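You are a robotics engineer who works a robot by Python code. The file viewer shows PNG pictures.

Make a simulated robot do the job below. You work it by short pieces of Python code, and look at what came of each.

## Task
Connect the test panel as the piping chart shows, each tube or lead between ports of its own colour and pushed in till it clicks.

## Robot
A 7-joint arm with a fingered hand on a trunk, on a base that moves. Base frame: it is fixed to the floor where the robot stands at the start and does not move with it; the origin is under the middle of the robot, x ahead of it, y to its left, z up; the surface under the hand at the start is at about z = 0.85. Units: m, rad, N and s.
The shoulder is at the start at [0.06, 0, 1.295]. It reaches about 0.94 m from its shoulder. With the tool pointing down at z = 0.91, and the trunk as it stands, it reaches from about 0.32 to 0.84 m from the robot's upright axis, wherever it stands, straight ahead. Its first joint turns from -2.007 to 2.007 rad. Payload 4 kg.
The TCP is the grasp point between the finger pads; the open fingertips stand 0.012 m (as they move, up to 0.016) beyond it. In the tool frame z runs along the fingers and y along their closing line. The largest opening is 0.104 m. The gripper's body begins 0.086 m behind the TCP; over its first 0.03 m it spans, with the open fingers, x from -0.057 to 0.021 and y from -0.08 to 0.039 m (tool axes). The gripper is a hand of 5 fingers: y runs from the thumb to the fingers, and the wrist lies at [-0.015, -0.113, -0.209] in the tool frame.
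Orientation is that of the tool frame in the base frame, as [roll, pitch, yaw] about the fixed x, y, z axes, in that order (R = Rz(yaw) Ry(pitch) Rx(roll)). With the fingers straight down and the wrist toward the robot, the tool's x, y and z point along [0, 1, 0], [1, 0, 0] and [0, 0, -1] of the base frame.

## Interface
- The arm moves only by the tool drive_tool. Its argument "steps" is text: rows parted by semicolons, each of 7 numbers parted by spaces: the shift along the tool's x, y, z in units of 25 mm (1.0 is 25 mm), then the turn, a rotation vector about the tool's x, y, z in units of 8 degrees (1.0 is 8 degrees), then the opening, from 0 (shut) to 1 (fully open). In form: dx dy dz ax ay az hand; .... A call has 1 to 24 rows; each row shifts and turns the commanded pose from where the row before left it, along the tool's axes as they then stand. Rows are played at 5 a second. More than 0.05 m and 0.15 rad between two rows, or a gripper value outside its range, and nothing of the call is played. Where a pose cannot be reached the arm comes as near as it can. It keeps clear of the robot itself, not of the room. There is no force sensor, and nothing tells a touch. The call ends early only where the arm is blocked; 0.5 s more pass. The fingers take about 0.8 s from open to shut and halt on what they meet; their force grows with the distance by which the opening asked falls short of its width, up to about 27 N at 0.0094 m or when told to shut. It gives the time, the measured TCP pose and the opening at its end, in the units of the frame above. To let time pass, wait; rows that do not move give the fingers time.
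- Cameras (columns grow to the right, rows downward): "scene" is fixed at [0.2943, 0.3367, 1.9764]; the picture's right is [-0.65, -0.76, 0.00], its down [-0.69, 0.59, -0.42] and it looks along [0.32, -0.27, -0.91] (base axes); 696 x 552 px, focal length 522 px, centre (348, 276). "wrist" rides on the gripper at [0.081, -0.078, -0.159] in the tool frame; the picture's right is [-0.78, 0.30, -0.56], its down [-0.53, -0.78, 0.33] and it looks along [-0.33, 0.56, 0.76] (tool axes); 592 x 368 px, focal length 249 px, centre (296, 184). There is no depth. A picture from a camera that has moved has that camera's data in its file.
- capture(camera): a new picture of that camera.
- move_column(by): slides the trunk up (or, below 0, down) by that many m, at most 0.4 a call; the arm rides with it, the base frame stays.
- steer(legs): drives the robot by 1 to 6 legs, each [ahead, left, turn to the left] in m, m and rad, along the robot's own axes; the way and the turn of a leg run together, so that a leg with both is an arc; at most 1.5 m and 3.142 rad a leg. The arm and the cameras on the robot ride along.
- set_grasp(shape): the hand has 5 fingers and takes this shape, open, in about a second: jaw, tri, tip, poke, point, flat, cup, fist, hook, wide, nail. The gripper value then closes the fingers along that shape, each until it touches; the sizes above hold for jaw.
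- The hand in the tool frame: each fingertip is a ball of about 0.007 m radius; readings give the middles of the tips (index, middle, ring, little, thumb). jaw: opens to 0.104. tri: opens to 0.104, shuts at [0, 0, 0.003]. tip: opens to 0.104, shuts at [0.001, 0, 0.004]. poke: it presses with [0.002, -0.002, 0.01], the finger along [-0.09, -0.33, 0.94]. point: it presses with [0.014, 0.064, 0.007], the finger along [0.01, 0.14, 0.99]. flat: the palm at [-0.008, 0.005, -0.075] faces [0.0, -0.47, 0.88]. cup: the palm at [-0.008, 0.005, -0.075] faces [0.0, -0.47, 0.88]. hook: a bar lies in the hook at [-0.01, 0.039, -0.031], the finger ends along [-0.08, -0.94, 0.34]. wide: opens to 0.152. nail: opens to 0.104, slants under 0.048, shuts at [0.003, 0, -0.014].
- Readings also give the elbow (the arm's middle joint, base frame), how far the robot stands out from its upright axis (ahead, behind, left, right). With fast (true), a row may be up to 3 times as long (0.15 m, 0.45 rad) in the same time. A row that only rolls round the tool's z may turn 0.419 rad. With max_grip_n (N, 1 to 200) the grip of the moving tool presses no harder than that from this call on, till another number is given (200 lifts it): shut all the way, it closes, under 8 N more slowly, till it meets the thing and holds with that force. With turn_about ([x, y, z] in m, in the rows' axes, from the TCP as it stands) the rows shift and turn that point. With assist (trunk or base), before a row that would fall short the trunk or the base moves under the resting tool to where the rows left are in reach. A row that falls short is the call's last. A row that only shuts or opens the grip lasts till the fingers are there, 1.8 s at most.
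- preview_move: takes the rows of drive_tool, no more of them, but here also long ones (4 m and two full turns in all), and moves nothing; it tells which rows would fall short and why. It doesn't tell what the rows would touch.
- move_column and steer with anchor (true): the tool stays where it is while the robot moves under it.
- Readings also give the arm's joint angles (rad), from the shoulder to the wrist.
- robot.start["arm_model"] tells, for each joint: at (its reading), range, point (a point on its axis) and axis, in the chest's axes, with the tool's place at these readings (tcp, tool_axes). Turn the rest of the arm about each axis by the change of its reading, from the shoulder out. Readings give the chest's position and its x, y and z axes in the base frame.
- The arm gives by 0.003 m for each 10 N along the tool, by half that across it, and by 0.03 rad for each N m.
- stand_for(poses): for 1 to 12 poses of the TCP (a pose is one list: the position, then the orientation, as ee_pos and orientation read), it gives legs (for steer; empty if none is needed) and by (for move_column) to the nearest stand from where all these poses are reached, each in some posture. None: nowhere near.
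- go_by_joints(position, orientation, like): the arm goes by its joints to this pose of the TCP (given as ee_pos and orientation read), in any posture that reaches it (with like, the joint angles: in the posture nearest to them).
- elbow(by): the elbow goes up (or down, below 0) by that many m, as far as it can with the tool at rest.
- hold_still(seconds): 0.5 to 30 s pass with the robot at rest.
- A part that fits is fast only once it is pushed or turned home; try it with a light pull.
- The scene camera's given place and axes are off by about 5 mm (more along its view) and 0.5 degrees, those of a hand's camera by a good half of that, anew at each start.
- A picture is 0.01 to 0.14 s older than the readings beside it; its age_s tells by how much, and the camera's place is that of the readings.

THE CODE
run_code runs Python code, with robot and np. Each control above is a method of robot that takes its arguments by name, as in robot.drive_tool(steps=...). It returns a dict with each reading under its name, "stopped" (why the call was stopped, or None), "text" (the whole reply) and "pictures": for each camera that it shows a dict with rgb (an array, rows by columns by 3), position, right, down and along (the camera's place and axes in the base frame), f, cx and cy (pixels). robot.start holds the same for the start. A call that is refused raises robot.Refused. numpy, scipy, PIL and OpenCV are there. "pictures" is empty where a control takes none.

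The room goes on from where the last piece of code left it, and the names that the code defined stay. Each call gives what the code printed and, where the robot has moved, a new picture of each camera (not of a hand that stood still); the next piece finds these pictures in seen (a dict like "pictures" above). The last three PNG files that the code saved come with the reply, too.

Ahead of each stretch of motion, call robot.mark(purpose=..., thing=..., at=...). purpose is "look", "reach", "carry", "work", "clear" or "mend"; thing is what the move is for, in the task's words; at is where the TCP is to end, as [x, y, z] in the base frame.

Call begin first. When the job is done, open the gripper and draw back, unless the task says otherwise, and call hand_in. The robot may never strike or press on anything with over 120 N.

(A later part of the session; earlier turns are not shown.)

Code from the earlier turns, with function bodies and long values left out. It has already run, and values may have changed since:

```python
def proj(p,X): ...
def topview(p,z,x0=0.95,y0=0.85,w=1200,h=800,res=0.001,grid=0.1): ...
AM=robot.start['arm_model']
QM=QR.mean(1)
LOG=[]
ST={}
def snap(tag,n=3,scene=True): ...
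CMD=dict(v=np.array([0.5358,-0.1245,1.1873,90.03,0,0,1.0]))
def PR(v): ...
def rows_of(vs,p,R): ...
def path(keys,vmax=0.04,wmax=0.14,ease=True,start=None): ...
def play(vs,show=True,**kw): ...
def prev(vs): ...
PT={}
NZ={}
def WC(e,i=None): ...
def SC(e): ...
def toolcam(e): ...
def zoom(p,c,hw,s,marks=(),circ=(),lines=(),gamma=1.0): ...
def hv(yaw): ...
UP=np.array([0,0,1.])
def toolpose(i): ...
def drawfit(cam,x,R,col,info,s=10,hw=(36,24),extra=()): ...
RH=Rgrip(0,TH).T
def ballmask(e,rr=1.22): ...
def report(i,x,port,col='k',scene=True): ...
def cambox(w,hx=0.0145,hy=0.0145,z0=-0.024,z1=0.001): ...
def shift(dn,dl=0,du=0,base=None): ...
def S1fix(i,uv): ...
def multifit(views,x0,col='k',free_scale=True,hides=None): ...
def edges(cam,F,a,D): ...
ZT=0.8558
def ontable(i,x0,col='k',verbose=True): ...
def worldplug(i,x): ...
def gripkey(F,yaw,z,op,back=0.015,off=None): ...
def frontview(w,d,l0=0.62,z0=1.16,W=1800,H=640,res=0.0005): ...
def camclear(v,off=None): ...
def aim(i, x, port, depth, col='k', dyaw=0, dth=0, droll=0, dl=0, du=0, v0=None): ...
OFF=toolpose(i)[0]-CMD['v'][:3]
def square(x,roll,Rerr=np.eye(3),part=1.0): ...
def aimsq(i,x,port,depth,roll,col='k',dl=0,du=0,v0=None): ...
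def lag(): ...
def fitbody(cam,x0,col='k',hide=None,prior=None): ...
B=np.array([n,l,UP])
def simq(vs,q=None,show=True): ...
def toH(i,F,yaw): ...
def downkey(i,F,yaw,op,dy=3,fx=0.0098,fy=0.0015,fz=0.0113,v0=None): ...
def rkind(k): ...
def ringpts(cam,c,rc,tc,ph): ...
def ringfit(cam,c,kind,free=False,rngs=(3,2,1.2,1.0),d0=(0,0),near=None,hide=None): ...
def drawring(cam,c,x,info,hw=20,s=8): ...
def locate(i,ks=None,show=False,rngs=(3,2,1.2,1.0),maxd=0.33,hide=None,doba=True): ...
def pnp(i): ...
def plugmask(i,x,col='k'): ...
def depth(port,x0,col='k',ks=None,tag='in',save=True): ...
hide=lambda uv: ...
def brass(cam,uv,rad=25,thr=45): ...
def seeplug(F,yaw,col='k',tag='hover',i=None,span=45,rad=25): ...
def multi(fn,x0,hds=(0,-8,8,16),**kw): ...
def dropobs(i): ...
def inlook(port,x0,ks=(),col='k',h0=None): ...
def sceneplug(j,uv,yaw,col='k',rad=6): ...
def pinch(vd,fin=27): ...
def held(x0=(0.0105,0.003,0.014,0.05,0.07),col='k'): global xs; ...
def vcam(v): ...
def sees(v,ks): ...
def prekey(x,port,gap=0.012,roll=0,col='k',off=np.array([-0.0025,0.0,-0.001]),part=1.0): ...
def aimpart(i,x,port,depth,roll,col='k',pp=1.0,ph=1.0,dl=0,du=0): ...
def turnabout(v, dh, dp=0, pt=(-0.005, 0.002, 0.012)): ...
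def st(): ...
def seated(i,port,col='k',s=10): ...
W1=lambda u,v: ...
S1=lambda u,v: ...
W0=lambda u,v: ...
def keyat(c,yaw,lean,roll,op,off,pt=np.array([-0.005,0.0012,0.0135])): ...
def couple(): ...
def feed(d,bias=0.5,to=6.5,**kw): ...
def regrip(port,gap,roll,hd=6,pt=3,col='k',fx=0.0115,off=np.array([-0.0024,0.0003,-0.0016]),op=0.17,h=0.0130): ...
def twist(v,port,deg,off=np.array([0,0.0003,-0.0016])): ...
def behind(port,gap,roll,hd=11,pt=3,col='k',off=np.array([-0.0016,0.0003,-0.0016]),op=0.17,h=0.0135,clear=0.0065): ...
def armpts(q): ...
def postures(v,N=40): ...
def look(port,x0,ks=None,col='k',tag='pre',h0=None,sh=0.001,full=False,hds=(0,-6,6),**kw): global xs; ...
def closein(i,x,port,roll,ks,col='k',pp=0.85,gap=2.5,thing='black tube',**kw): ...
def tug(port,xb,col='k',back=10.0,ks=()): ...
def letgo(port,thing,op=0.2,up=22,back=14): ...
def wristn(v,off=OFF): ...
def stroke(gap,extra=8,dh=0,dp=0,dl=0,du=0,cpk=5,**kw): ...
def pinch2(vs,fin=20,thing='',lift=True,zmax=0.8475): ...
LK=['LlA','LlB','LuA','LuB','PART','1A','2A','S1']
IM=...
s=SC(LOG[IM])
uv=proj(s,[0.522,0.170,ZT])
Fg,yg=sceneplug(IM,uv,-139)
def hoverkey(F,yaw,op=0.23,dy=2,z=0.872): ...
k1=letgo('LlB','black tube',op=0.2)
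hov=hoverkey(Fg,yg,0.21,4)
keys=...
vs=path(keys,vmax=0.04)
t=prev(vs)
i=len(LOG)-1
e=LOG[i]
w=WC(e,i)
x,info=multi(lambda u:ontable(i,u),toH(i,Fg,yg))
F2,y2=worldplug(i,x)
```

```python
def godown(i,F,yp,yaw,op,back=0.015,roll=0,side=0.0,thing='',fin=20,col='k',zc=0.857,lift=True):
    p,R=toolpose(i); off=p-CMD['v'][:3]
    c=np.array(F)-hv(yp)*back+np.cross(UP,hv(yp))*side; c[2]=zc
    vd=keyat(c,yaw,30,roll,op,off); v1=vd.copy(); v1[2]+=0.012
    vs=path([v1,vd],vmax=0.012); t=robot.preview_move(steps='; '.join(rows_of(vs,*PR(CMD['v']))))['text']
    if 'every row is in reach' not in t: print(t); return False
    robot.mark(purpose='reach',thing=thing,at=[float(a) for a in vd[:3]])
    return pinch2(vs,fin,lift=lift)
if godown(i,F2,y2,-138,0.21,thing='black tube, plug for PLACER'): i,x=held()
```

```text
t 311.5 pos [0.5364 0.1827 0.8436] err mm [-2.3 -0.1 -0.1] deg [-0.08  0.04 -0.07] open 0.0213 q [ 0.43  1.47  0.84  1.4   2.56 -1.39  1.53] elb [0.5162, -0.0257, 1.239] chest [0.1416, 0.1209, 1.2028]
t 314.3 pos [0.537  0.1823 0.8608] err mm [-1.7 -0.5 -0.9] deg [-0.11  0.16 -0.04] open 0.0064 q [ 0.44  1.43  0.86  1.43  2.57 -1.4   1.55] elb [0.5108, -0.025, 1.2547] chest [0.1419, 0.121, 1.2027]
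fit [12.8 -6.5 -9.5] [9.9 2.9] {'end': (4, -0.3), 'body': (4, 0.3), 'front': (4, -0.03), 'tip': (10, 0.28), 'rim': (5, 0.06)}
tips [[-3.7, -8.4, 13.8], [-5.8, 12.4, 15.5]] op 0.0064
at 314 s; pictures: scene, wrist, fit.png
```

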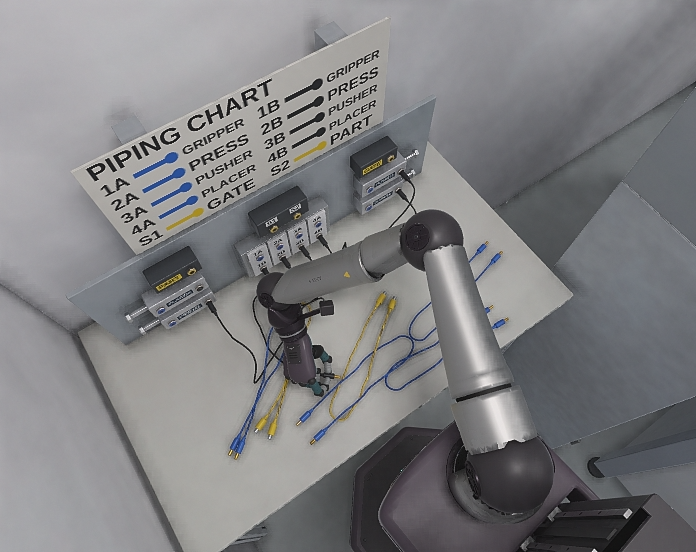

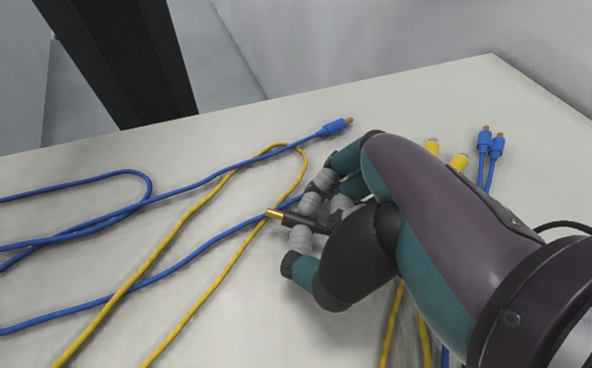

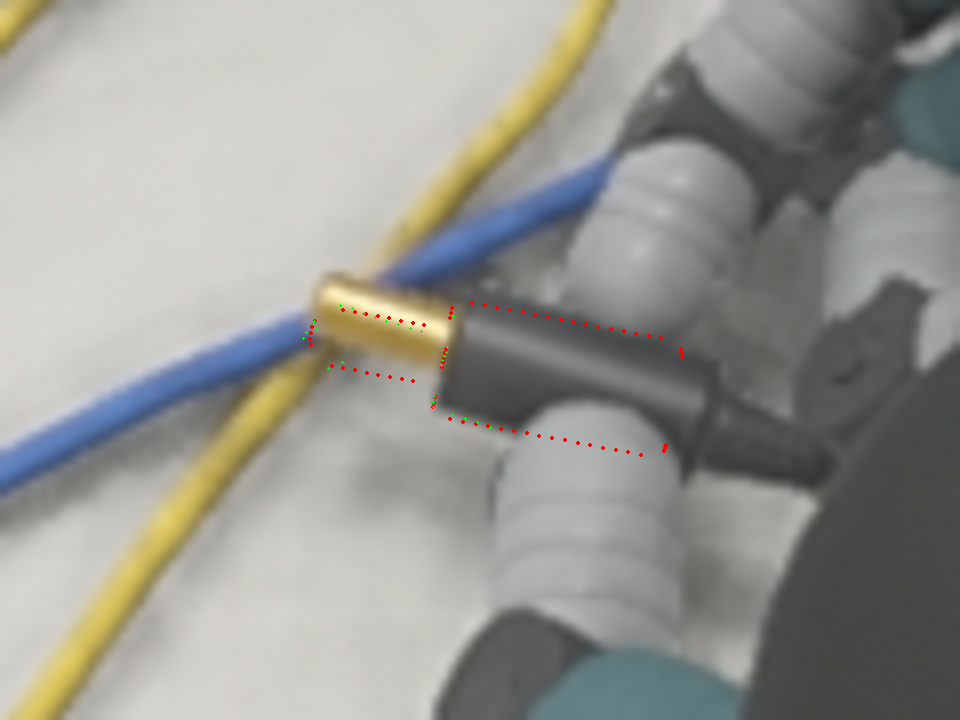

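```python
xg=np.array([0.0095,0.0023,0.012,0.01,0.04]); xs=xg.copy()
for ro in (0,-4,-8): pk=prekey(xg,'LuB',0.010,ro); print(ro,camclear(shift(27,base=pk)))
pk=prekey(xg,'LuB',0.010,-4)
keys=[[0.548,0.19,0.895,-130,30,0,0],[0.59,0.225,0.955,-85,30,0,0],[0.68,0.27,0.985,-30,29,-2,0],shift(-30,0,3,base=pk),pk]
vs=path(keys,vmax=0.03); t=prev(vs); print(simq(vs,show=False)[-1].round(2),max(wristn(v)[0] for v in vs),min(camclear(v) for v in vs))
if 'every row is in reach' in t:
    robot.mark(purpose='carry',thing='black tube to the PLACER cylinder',at=[float(a) for a in pk[:3]])
    play(vs,max_grip_n=20); print(sees(CMD['v'],LK)); i,x,d=look('LuB',xg,[k for k,v_ in sees(CMD['v'],['LuB','LuA','PART','1A','S1','LlA']).items() if v_ and v_[2]>0.05],sh=0.002)
```

```text
0 37.1
-4 37.1
-8 37.1
20 rows: every row is in reach
fingertips at the last pose, as now bent (base frame): [[0.789, 0.279, 0.993], [0.759, 0.296, 1.027], [0.741, 0.3, 1.025], [0.729, 0.302, 1.023], [0.789, 0.301, 0.993]]
[-0.34  1.12  0.38  1.16  1.93 -1.4  -0.2 ] 0.681 64.1
t 319.2 pos [0.7934 0.2854 0.9766] err mm [-0.8 -1.3 -2.9] deg [ 0.01 -0.06  0.13] open 0.0064 q [-0.18  1.21  0.71  1.18  1.66 -1.56 -0.15] elb [0.522, 0.1777, 1.3279] chest [0.1424, 0.1207, 1.2042]
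{'LlA': ([210, 355], 0.23, 0.13), 'LlB': ([254, 249], 0.25, 0.12), 'LuA': ([194, 345], 0.16, 0.19), 'LuB': ([256, 209], 0.18, 0.17), 'PART': ([264, 121], 0.12, 0.24), '1A': ([303, 116], 0.29, 0.1), '2A': ([314, 93], 0.33, 0.09), 'S1': ([330, 24], 0.29, 0.1)}
fit [10.1  1.9 12.6] [-0.3  3.2] {'end': (5, 0.01), 'body': (8, -0.01), 'front': (6, 0.08), 'tip': (16, -0.06), 'rim': (5, -0.08), 'rear': (3, 0.05)}
resid {'LuB': [-0.6, 0.4], 'LuA': [6.1, -1.2], '1A': [-0.2, -0.3], 'S1': [0.2, -0.1], 'LlA': [-0.7, 1.0]} nz [-0.6 -2.3  0.8 -0.5  1.2 -0.1]
tip end - hole (in, left, up) mm [-9.7 -0.4 -0.7]  heading/pitch deg [-0.6  1.1]
 with own rim: [-9.7 -0.2 -0.8]
 tips [[-3.7, -8.4, 13.8], [-5.7, 12.3, 15.9]] height at pinch 11.7 op 0.0064 lag [-0.7 -1.4 -2.9]
at 319 s; pictures: scene, wrist, fit.png
```

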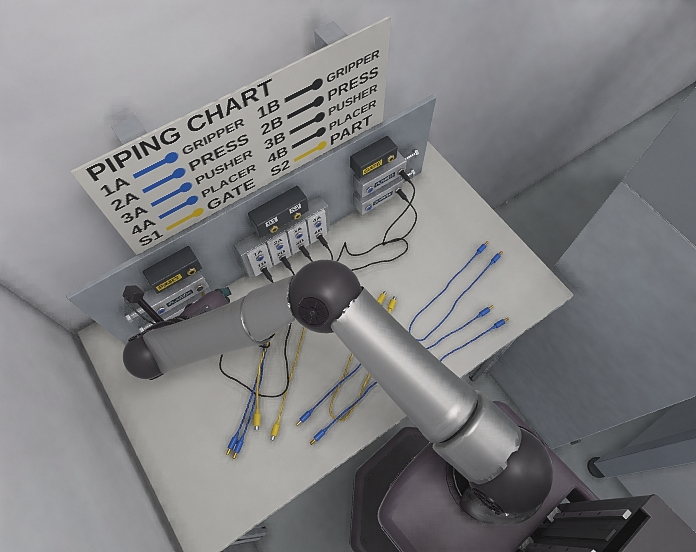

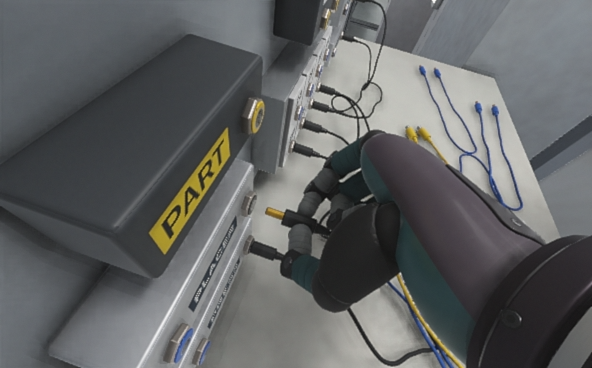

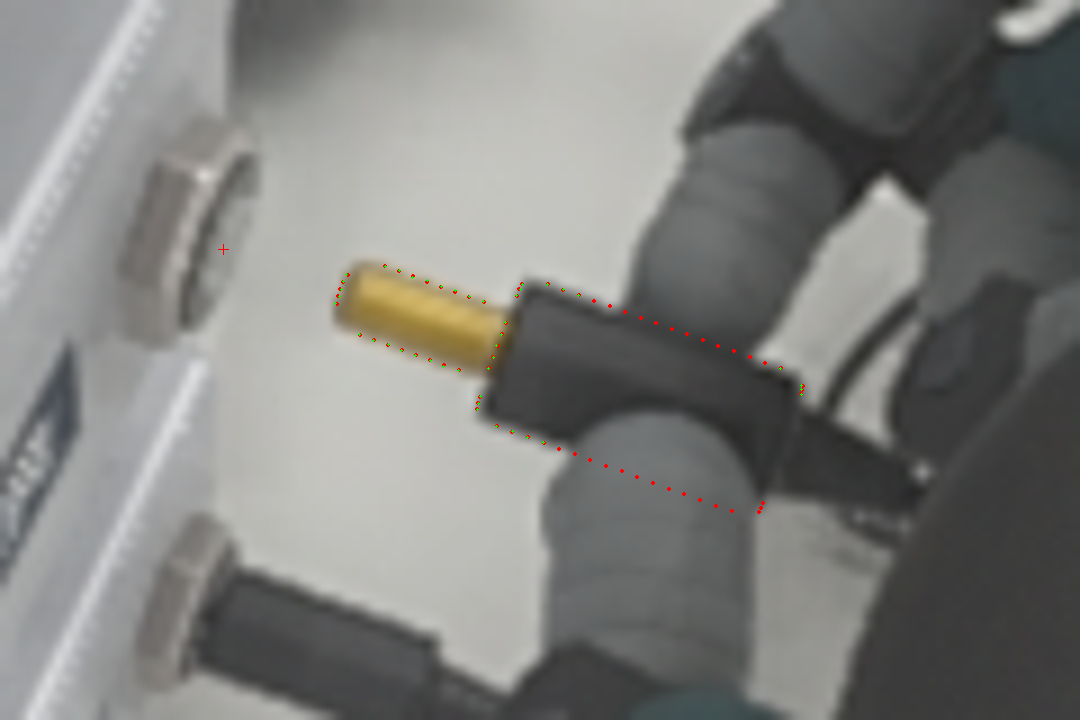

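```python
dropobs(i); NZ.pop(i,None)
locate(i,['LuB','LuA','PART','1A','S1','LlA'],show=True,rngs=(7,4,2,1.2,1.0),hide=plugmask(i,x,'k')); print({k:(B@PT[k]).round(4) for k in LK})
d,F,a=report(i,x,'LuB','k',False)
```

```text
found {'LuB': [1.6, 3.0], 'LuA': [-1.5, 8.1], 'PART': None, '1A': [1.1, 2.3], 'S1': [0.8, 2.1], 'LlA': [1.5, 2.9]} 
resid {'LuB': [-0.2, 0.1], 'LuA': [0.1, -0.1], '1A': [-0.1, -0.4], 'S1': [0.1, 0.1], 'LlA': [-0.0, 0.1]} nz [-0.9 -1.8 -0.  -0.8  0.5 -0.2]
{'LlA': array([0.7895, 0.461 , 0.9149]), 'LlB': array([0.7897, 0.3735, 0.9149]), 'LuA': array([0.7896, 0.4611, 0.9895]), 'LuB': array([0.7897, 0.3735, 0.9897]), 'PART': array([0.7896, 0.3693, 1.0657]), '1A': array([0.7896, 0.2325, 0.9706]), '2A': array([0.7898, 0.1825, 0.9704]), 'S1': array([0.7898, 0.1854, 1.0496])}
tip end - hole (in, left, up) mm [-9.6  0.2 -0. ]  heading/pitch deg [-0.6  1. ]
at 319 s; pictures: rings.png
```

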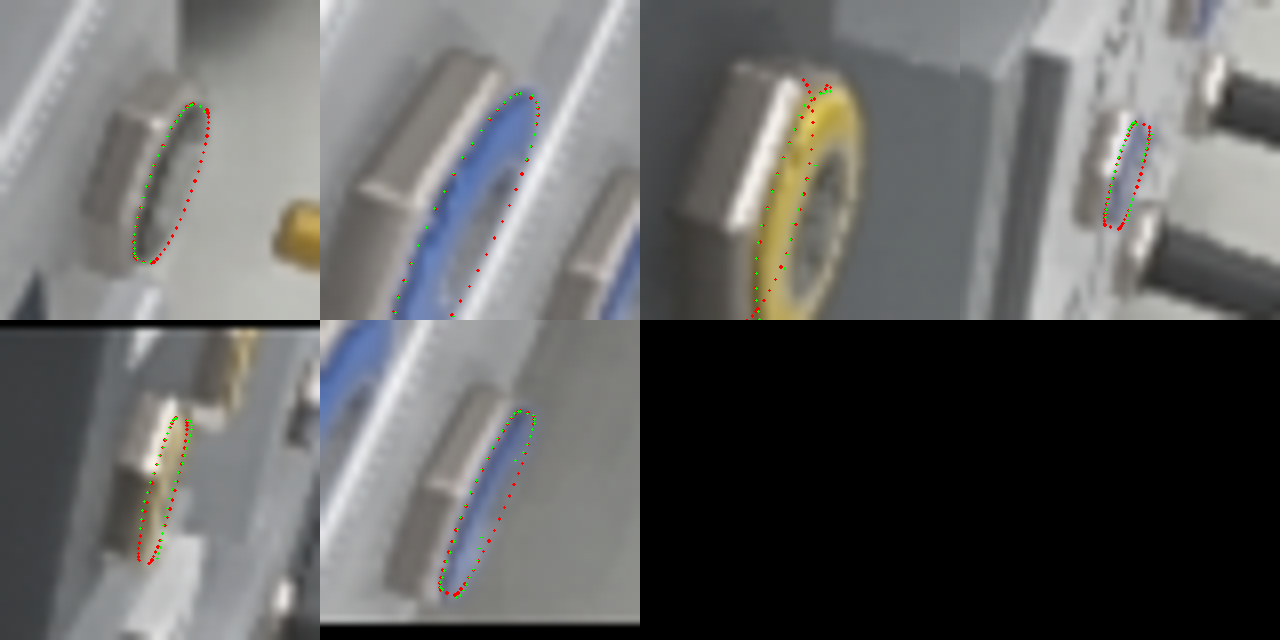

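```python
IPART=i
robot.mark(purpose='work',thing='black tube into the PLACER port',at=[float(a) for a in shift(23)[:3]])
feed(d,bias=0.3,to=5.5,show=False); st()
i,xb,d=inlook('LuB',x)
```

```text
lag [-2.8 -0.3 -1.5] pos [771.1 369.9 977.4] tips [[-3.7, -8.4, 13.8], [-5.7, 12.2, 14.1]] op 0.0065
in hand [ 9.5  1.7 12.5] [-0.2  3.9] tips [[-3.7, -8.4, 13.8], [-5.7, 12.2, 14.1]] lag [-2.8 -0.3 -1.5] op 0.0065
tip end - hole (in, left, up) mm [ 3.8 -0.2 -0.5]  heading/pitch deg [-0.6  1.5]
body gap mm 9.7
at 320 s; pictures: scene, wrist, fit.png
```

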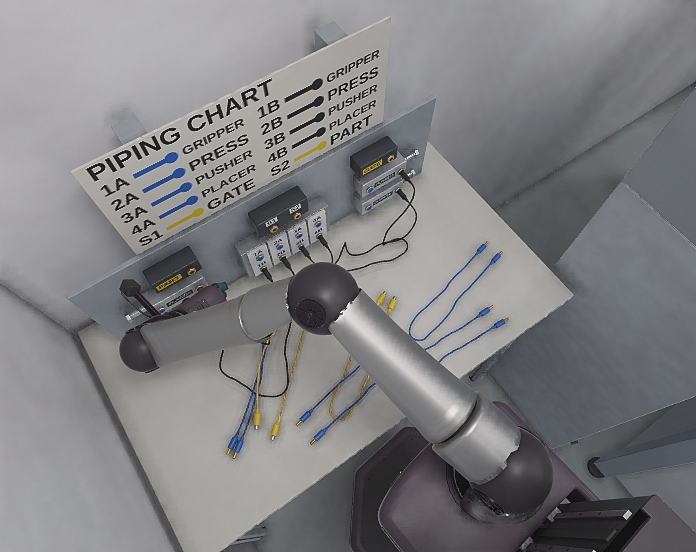

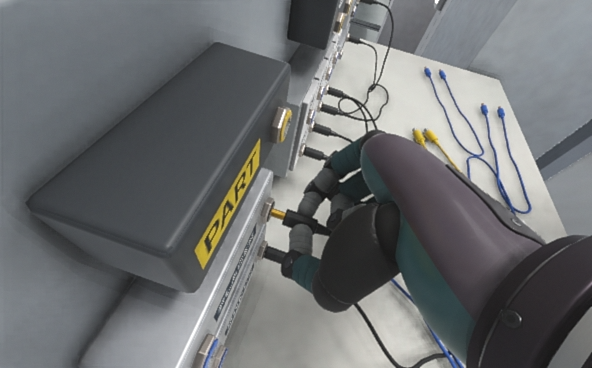

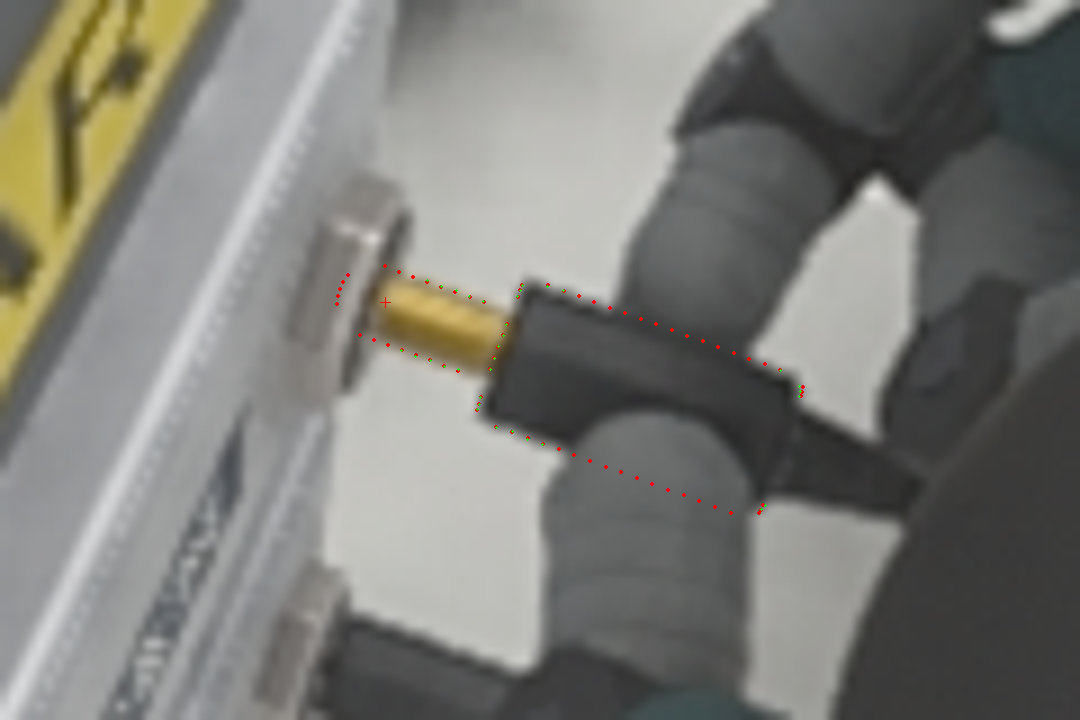

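```python
stroke(9.9,8,dh=2,dp=1.0,dl=0,du=0)
x0=xb.copy(); x0[0]-=0.002
i,xb,d=inlook('LuB',x0)
```

```text
lag [-8.9 -1.1 -1.4] pos [782.6 369.3 976. ] tips [[-3.0, -8.6, 12.7], [-7.6, 10.3, 14.3]] op 0.0061
in hand [ 6.5  1.5 12.8] [1.6 4.1] tips [[-3.0, -8.6, 12.7], [-7.6, 10.3, 14.3]] lag [-8.9 -1.1 -1.4] op 0.0061
tip end - hole (in, left, up) mm [12.4  0.4  0.4]  heading/pitch deg [-0.8  0.8]
body gap mm 1.0
at 322 s; pictures: scene, wrist, fit.png
```

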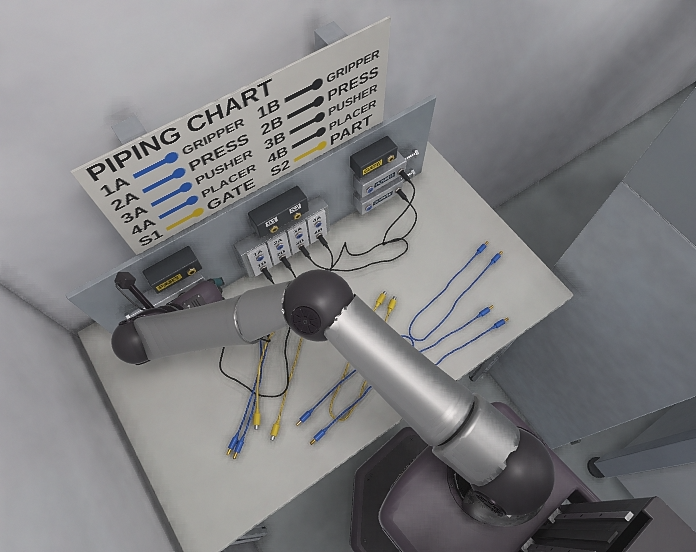

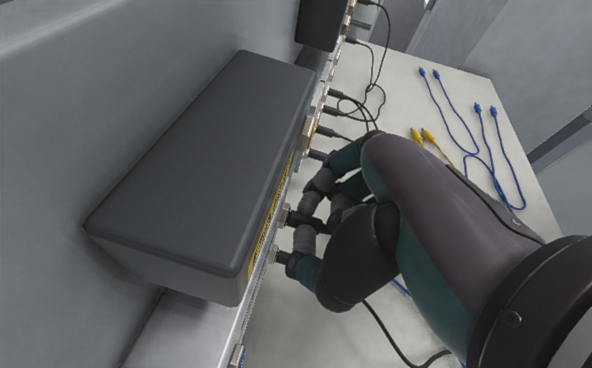

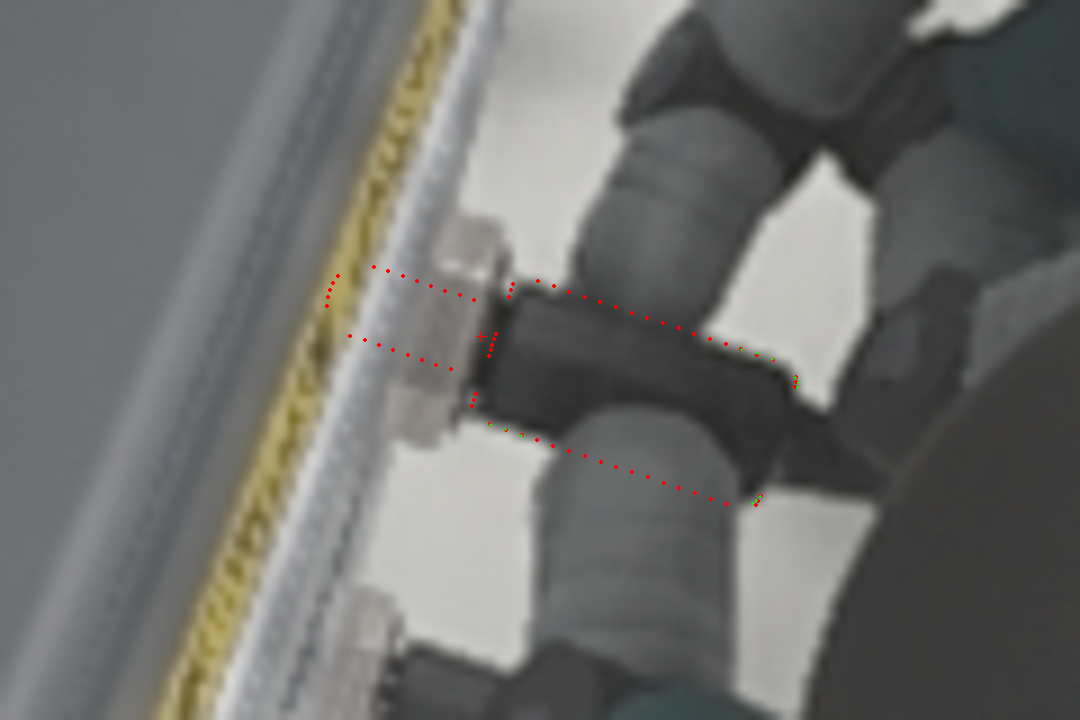

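```python
def tug(port,xb,col='k',back=12.5,ks=()):
    cp=couple(); z=shift(-back,*(-cp*6))
    play([shift(1.0,*(cp*0.7)),shift(-5,*(-cp*2.8)),z,z],show=False); st()
    x1=xb.copy(); x1[0]+=0.003; return inlook(port,x1,ks,col)
i,xc,d=tug('LuB',xb)
e=snap('now'); j=len(LOG)-1; s=SC(e)
topview(s,0.853,x0=0.95,y0=0.6,w=1400,h=860,res=0.00072,grid=0.1).save('s.png')
```

```text
lag [ 1.  -0.7 -1.8] pos [780.  369.9 977.6] tips [[-3.8, -7.8, 13.2], [-5.1, 11.4, 14.2]] op 0.0045
in hand [10.2  2.4 12.7] [4.8 4.1] tips [[-3.8, -7.8, 13.2], [-5.1, 11.4, 14.2]] lag [ 1.  -0.7 -1.8] op 0.0045
tip end - hole (in, left, up) mm [13.5  2.6  0.6]  heading/pitch deg [2.5 0.5]
body gap mm -0.0
at 323 s; pictures: scene, wrist, fit.png, s.png
```

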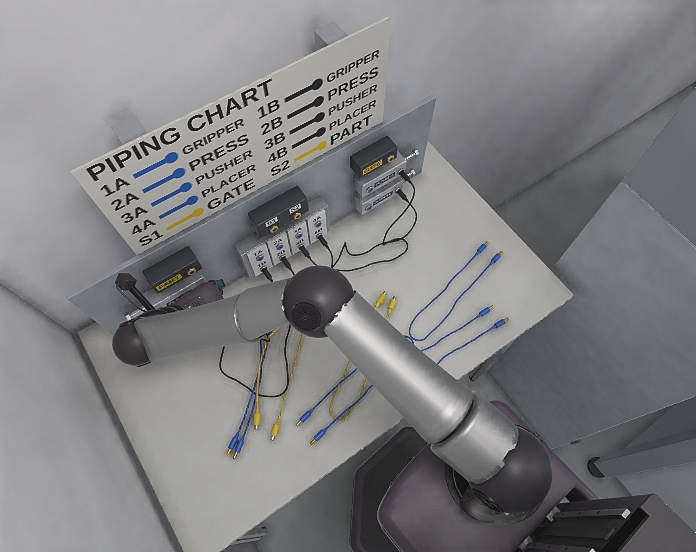

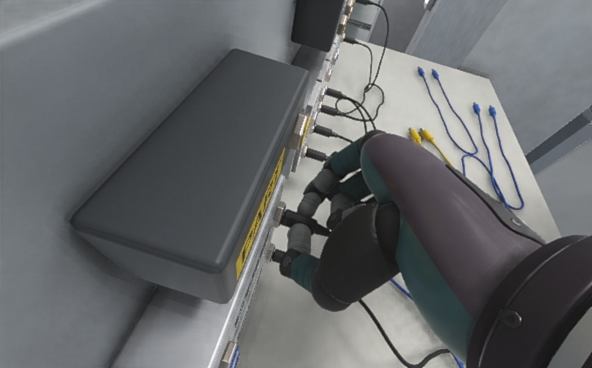

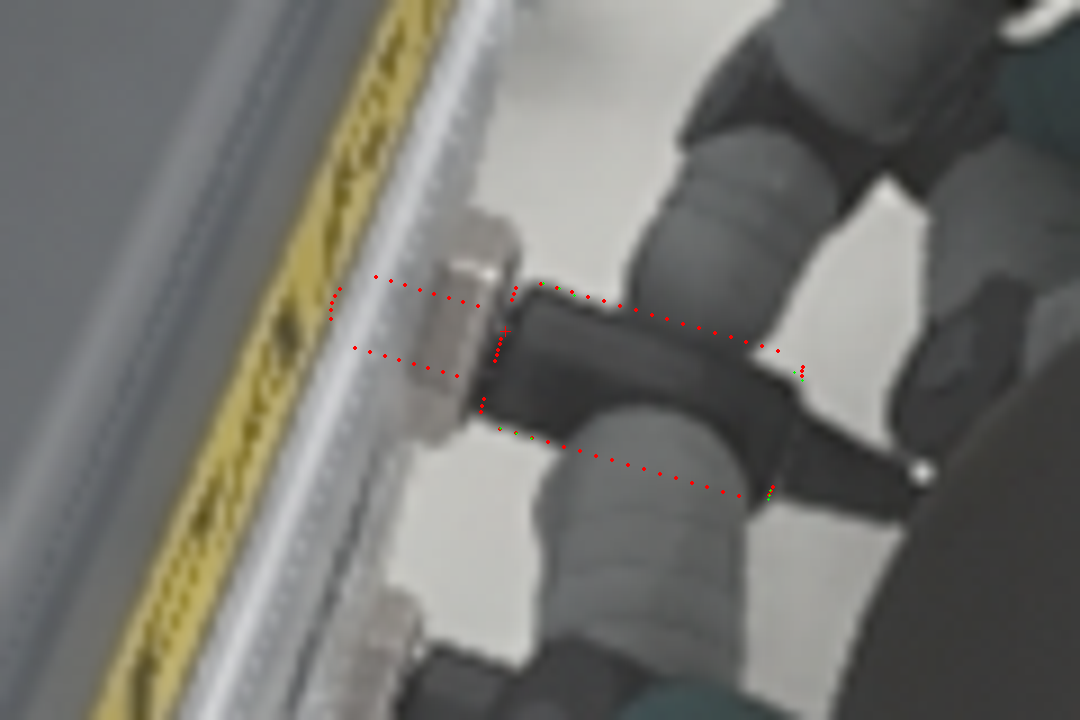

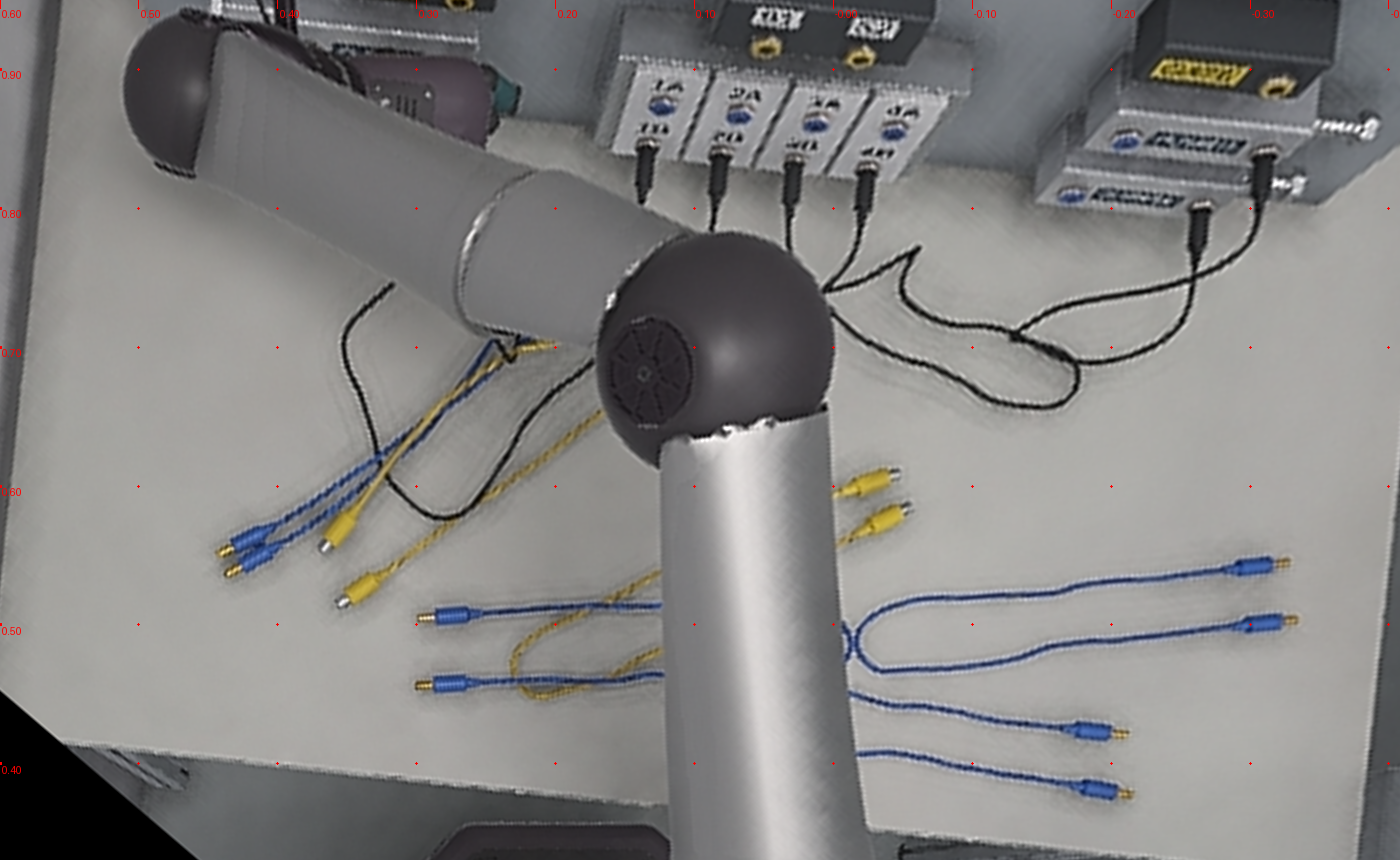

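```python
ks_=[k for k,e_ in enumerate(LOG) if e_['tag'] in('held','hover','tubeE','tubeC')][-8:]
print([(k,LOG[k]['tag'],LOG[k]['p'].round(2)) for k in ks_])
ims=[]
for k in ks_:
    w=WC(LOG[k],k); uv=proj(w,[0.46,0.04,0.853]); dd=np.linalg.norm(w['position']-[0.46,0.04,0.853]); print(k,uv.round(),round(dd,2))
k=ks_[-2]; w=WC(LOG[k],k); zoom(w,[110,230],(110,80),6).save('z.png')
k=[k for k in ks_ if LOG[k]['tag']=='held'][0]; w=WC(LOG[k],k); zoom(w,[300,120],(130,55),5).save('z2.png')
```

```text
[(146, 'hover', array([0.71, 0.24, 0.87])), (158, 'tubeC', array([0.63, 0.18, 0.97])), (160, 'tubeE', array([0.64, 0.2 , 0.86])), (161, 'hover', array([0.61, 0.06, 0.87])), (162, 'held', array([0.61, 0.05, 0.86])), (163, 'held', array([0.73, 0.29, 0.92])), (171, 'hover', array([0.54, 0.18, 0.87])), (172, 'held', array([0.54, 0.18, 0.86]))]
146 [253.  25.] 0.43
158 [241. 136.] 0.41
160 [203.  59.] 0.35
161 [296. 108.] 0.3
162 [270. 104.] 0.29
163 [469. 157.] 0.5
171 [ 82. 229.] 0.25
172 [ 68. 232.] 0.24
at 323 s; pictures: z.png, z2.png
```

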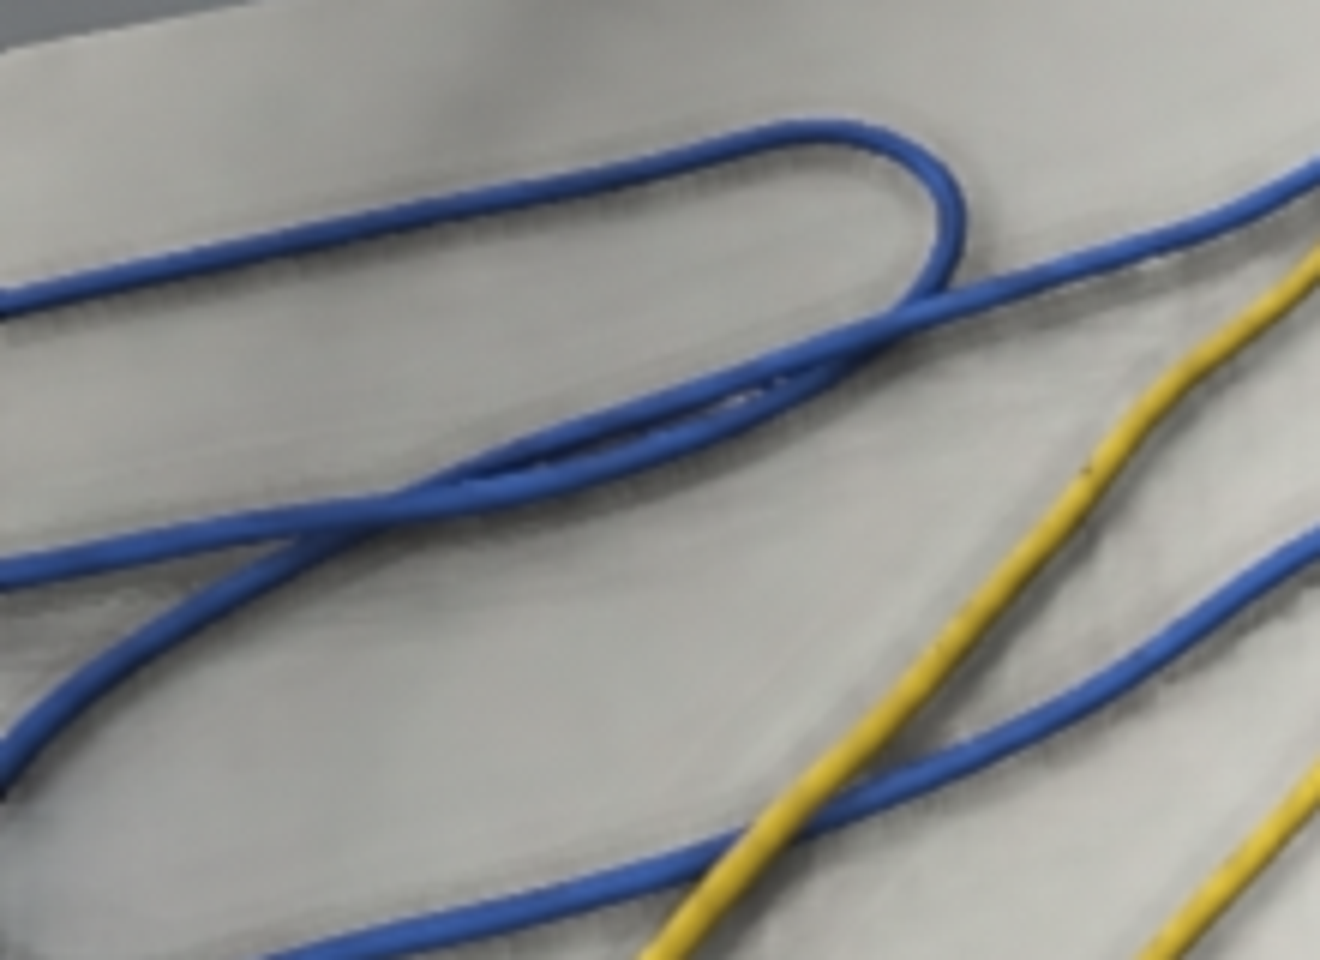

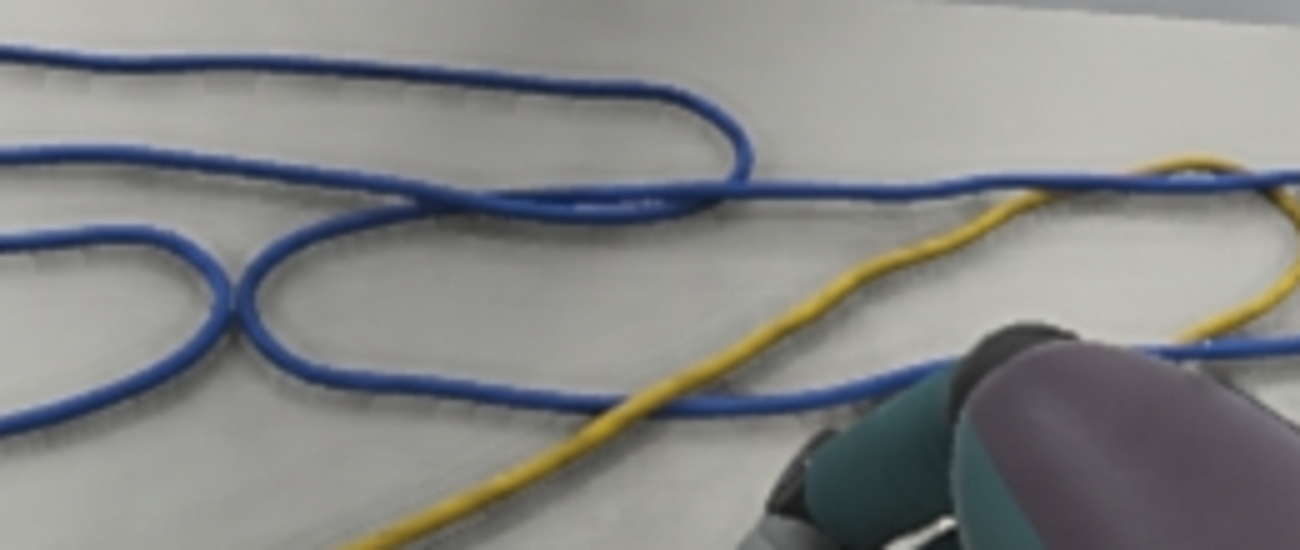

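```python
s=SC(LOG[j]); zoom(s,[245,440],(45,35),12,gamma=0.9).save('z.png')
Fa,ya=sceneplug(j,proj(s,[0.538,0.433,ZT]),120,'b',rad=4); Fb,yb=sceneplug(j,proj(s,[0.553,0.439,ZT]),120,'b',rad=4)
print(robot.start['arm_model'] if len(str(robot.start['arm_model']))<2500 else list(robot.start['arm_model'].keys()))
```

```text
scene plug front [0.5419 0.4268 0.8558] heading 120.0
scene plug front [0.5553 0.4325 0.8558] heading 117.0
{'at': [0.90076, 0.08308, 0.0391, 1.95634, 0.70197, 0.77999, -1.29277], 'range': [[-1.95477, 1.95477], [-0.31416, 2.70526], [-2.56563, 2.56563], [0.03491, 2.6529], [-2.86234, 2.86234], [-2.00713, 2.00713], [-3.00197, 3.00197]], 'point': [[0.0593, 0.0, -0.0999], [0.0592, 0.0, 0.0001], [0.0645, -0.0068, 0.1048], [0.077, -0.0228, 0.349], [0.1422, -0.0985, 0.2984], [0.2808, -0.2595, 0.191], [0.323, -0.2595, 0.1352]], 'axis': [[0.0006, 0.0, -1.0], [0.7838, 0.621, 0.0005], [0.0509, -0.0651, 0.9966], [0.759, 0.6511, 0.0037], [0.5823, -0.6763, -0.4512], [0.7676, 0.2746, 0.5791], [0.6023, -0.0001, -0.7983]], 'slides': [False, False, False, False, False, False, False], 'tcp': [0.3944, -0.2445, -0.0181], 'tool_axes': [[0.0, 1.0, -0.0001], [1.0, 0.0, 0.0006], [0.0006, -0.0001, -1.0]]}
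at 323 s; pictures: z.png
```

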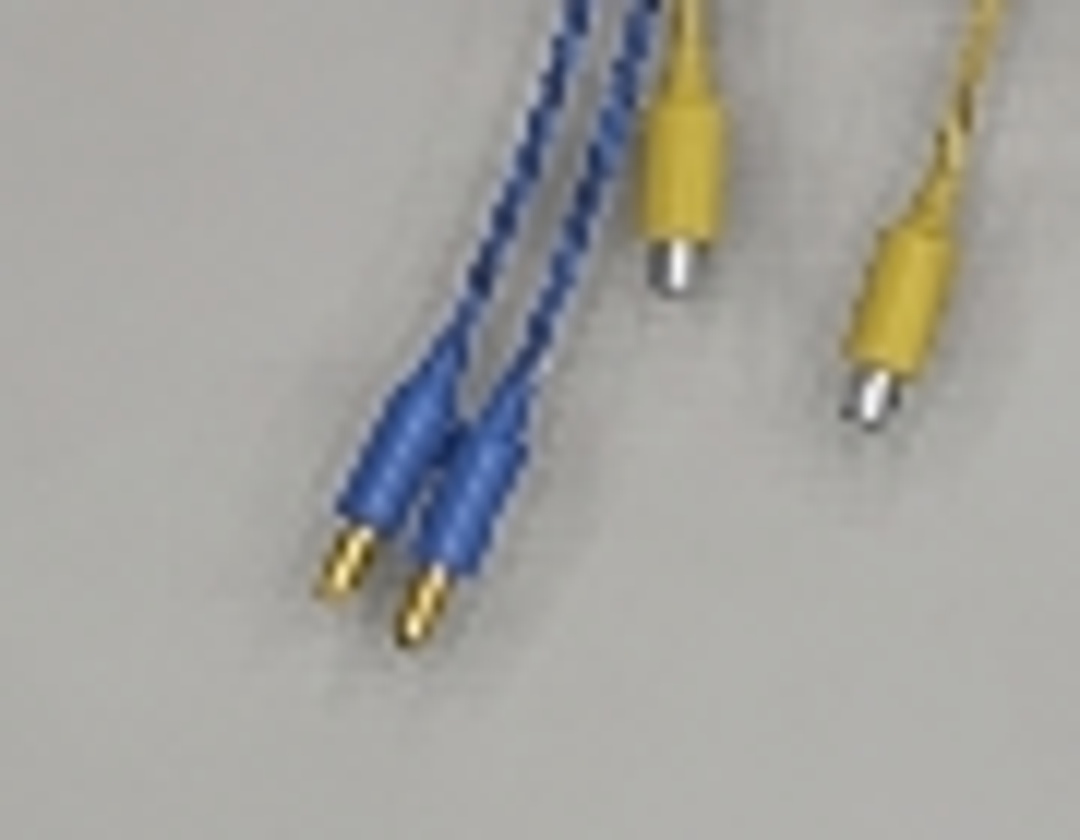

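```python
ch=np.array(ST['r']['chest position'])
hov=hoverkey(Fa,ya,0.23,0); print(hov.round(3))
vo=shift(2.5); vo[6]=0.2; u=B@(PR(vo)[1]@RH[:,2]); k1=shift(-16,u[1]*22,u[2]*22,base=vo)
keys=[k1,[0.71,0.34,1.01,20,30,-2,0.21],[0.61,0.40,0.97,75,30,0,0.22],[hov[0]+0.005,hov[1]-0.005,0.90,hov[3]-6,30,0,0.23],hov]
vs=path(keys,vmax=0.04); t=prev(vs); simq(vs); postures(hov);
```

```text
[  0.551   0.417   0.872 120.     30.      0.      0.23 ]
19 rows: every row is in reach
fingertips at the last pose, as now bent (base frame): [[0.558, 0.418, 0.885], [0.566, 0.385, 0.918], [0.573, 0.368, 0.916], [0.579, 0.356, 0.914], [0.541, 0.407, 0.886]]
[ 0.807  0.286  0.995 -8.758 26.889 -4.076] [-0.24  1.18  0.6   1.07  1.78 -1.55 -0.23] 0.0
[ 0.776  0.299  1.006 -4.781 27.5   -3.752] [-0.27  1.07  0.54  1.25  1.83 -1.48 -0.17] 0.0
[ 0.752  0.313  1.008  2.732 28.538 -3.164] [-0.3   0.98  0.51  1.42  1.81 -1.36 -0.13] 0.0
[ 0.733  0.325  1.009 10.289 29.404 -2.609] [-0.31  0.91  0.5   1.56  1.75 -1.26 -0.1 ] 0.0
[ 0.715  0.337  1.01  17.898 29.958 -2.114] [-0.32  0.85  0.49  1.68  1.68 -1.17 -0.08] 0.0
[ 0.697  0.348  1.009 25.553 30.    -1.718] [-0.32  0.81  0.49  1.78  1.6  -1.09 -0.07] 0.0
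[ 0.681  0.358  1.007 33.211 30.    -1.327] [-0.32  0.77  0.49  1.87  1.51 -1.   -0.05] 0.0
[ 0.666  0.368  1.002 40.87  30.    -0.952] [-0.32  0.74  0.48  1.94  1.4  -0.92 -0.03] 0.0
[ 0.653  0.378  0.996 48.531 30.    -0.613] [-0.31  0.73  0.48  2.    1.27 -0.85 -0.  ] 0.0
[ 0.64   0.386  0.989 56.194 30.    -0.33 ] [-0.29  0.73  0.47  2.05  1.12 -0.78  0.03] 0.0
[ 0.627  0.393  0.982 63.86  30.    -0.123] [-0.27  0.73  0.47  2.09  0.94 -0.73  0.08] 0.0
[ 0.615  0.398  0.974 71.527 30.    -0.013] [-0.22  0.75  0.48  2.13  0.76 -0.69  0.11] 0.0
[ 0.603  0.402  0.965 79.195 30.     0.   ] [-0.17  0.77  0.5   2.15  0.56 -0.65  0.14] 0.0
[ 0.592  0.404  0.956 86.864 30.     0.   ] [-0.1   0.81  0.52  2.17  0.37 -0.62  0.15] 0.0
[ 0.58   0.406  0.944 94.532 30.     0.   ] [-0.03  0.86  0.54  2.17  0.18 -0.59  0.15] 0.0
[  0.57    0.408   0.929 102.2    30.      0.   ] [ 0.04  0.93  0.57  2.15  0.   -0.55  0.13] 0.0
[  0.56    0.411   0.911 109.868  30.      0.   ] [ 0.09  1.01  0.59  2.11 -0.17 -0.49  0.1 ] 0.0
[  0.553   0.415   0.885 117.502  30.      0.   ] [ 0.14  1.12  0.61  2.05 -0.33 -0.43  0.06] 0.0
[  0.551   0.417   0.872 120.     30.      0.   ] [ 0.15  1.17  0.61  2.01 -0.39 -0.4   0.05] 0.0
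margin 0.64 [ 0.32  1.3   0.8   2.01  0.   -0.36 -0.51] elbow [0.52 0.02 1.3 ]
margin 0.64 [ 0.17  1.18  0.63  2.01 -0.35 -0.39 -0.01] elbow [0.52 0.07 1.34]
margin 0.64 [-0.32  1.01  0.11  2.01 -0.76 -0.66  0.79] elbow [0.48 0.21 1.39]
margin 0.5 [ 0.69  1.95  1.28  2.01 -2.36  0.73  1.22] elbow [ 0.45 -0.09  1.08]
margin 0.51 [-0.75  1.06 -0.35  2.01  2.35  0.92 -1.98] elbow [0.43 0.33 1.38]
at 323 s; pictures: scene, wrist
```

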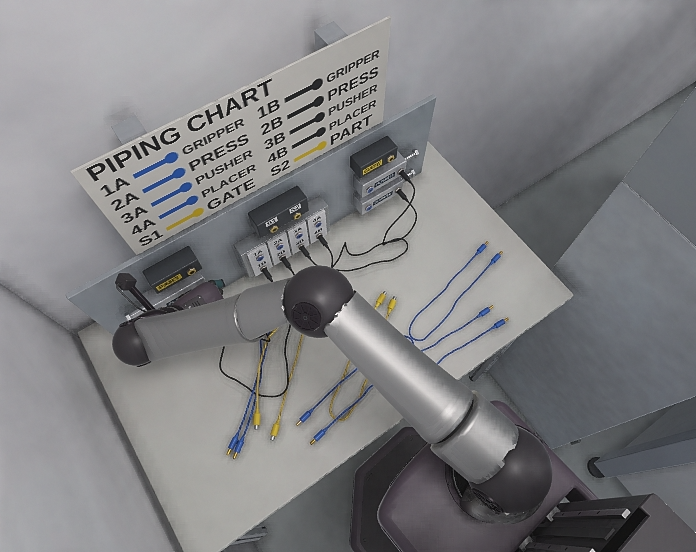

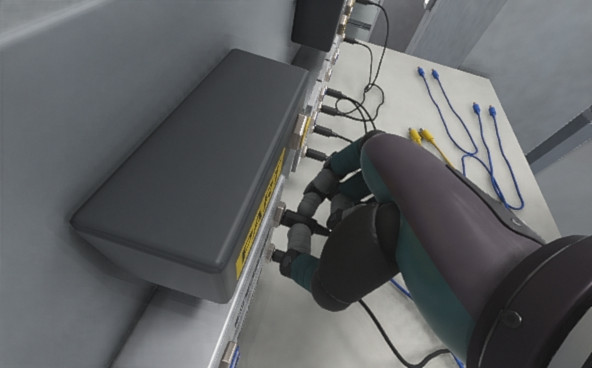

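```python
k1=letgo('LuB','black tube',op=0.2,back=16)
G_=(Fa+Fb)/2-hv(119)*0.038
cc=G_+np.cross(UP,hv(119))*0.0205; cc[2]=0.857
hov=keyat(cc,119,30,0,0.23,OFF); hov[2]=0.868; print(hov.round(3))
keys=[k1,[0.71,0.335,1.01,20,30,-2,0.21],[0.61,0.385,0.97,75,30,0,0.22],[hov[0]+0.005,hov[1]-0.002,0.90,hov[3]-6,30,0,0.23],hov]
vs=path(keys,vmax=0.04); t=prev(vs)
if 'every row is in reach' in t:
    robot.mark(purpose='reach',thing='blue tube, plug for PRESS',at=[float(a) for a in hov[:3]])
    play(vs); e=snap('hover'); i=len(LOG)-1; w=WC(e,i)
    topview(w,0.854,x0=0.62,y0=0.50,w=1000,h=800,res=0.0002,grid=0.02).save('tv.png'); zoom(w,[280,210],(80,60),7).save('z.png')
    p,R=toolpose(i); print((e['tips'][[0,4]]@R.T+p).round(4))
```

```text
[  0.551   0.39    0.868 119.     30.      0.      0.23 ]
19 rows: every row is in reach
fingertips at the last pose, as now bent (base frame): [[0.567, 0.394, 0.88], [0.563, 0.359, 0.909], [0.569, 0.341, 0.907], [0.574, 0.329, 0.906], [0.534, 0.376, 0.882]]
t 328.4 pos [0.5503 0.3884 0.8671] err mm [-0.5 -1.8 -0.9] deg [-0.12  0.02 -0.01] open 0.0234 q [ 0.36  1.27  0.74  2.05 -0.17 -0.36 -0.36] elb [0.512, 0.0028, 1.3064] chest [0.142, 0.1203, 1.205]
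[[0.5675 0.3957 0.8802]
 [0.5347 0.3758 0.881 ]]
at 328 s; pictures: scene, wrist, tv.png, z.png
```

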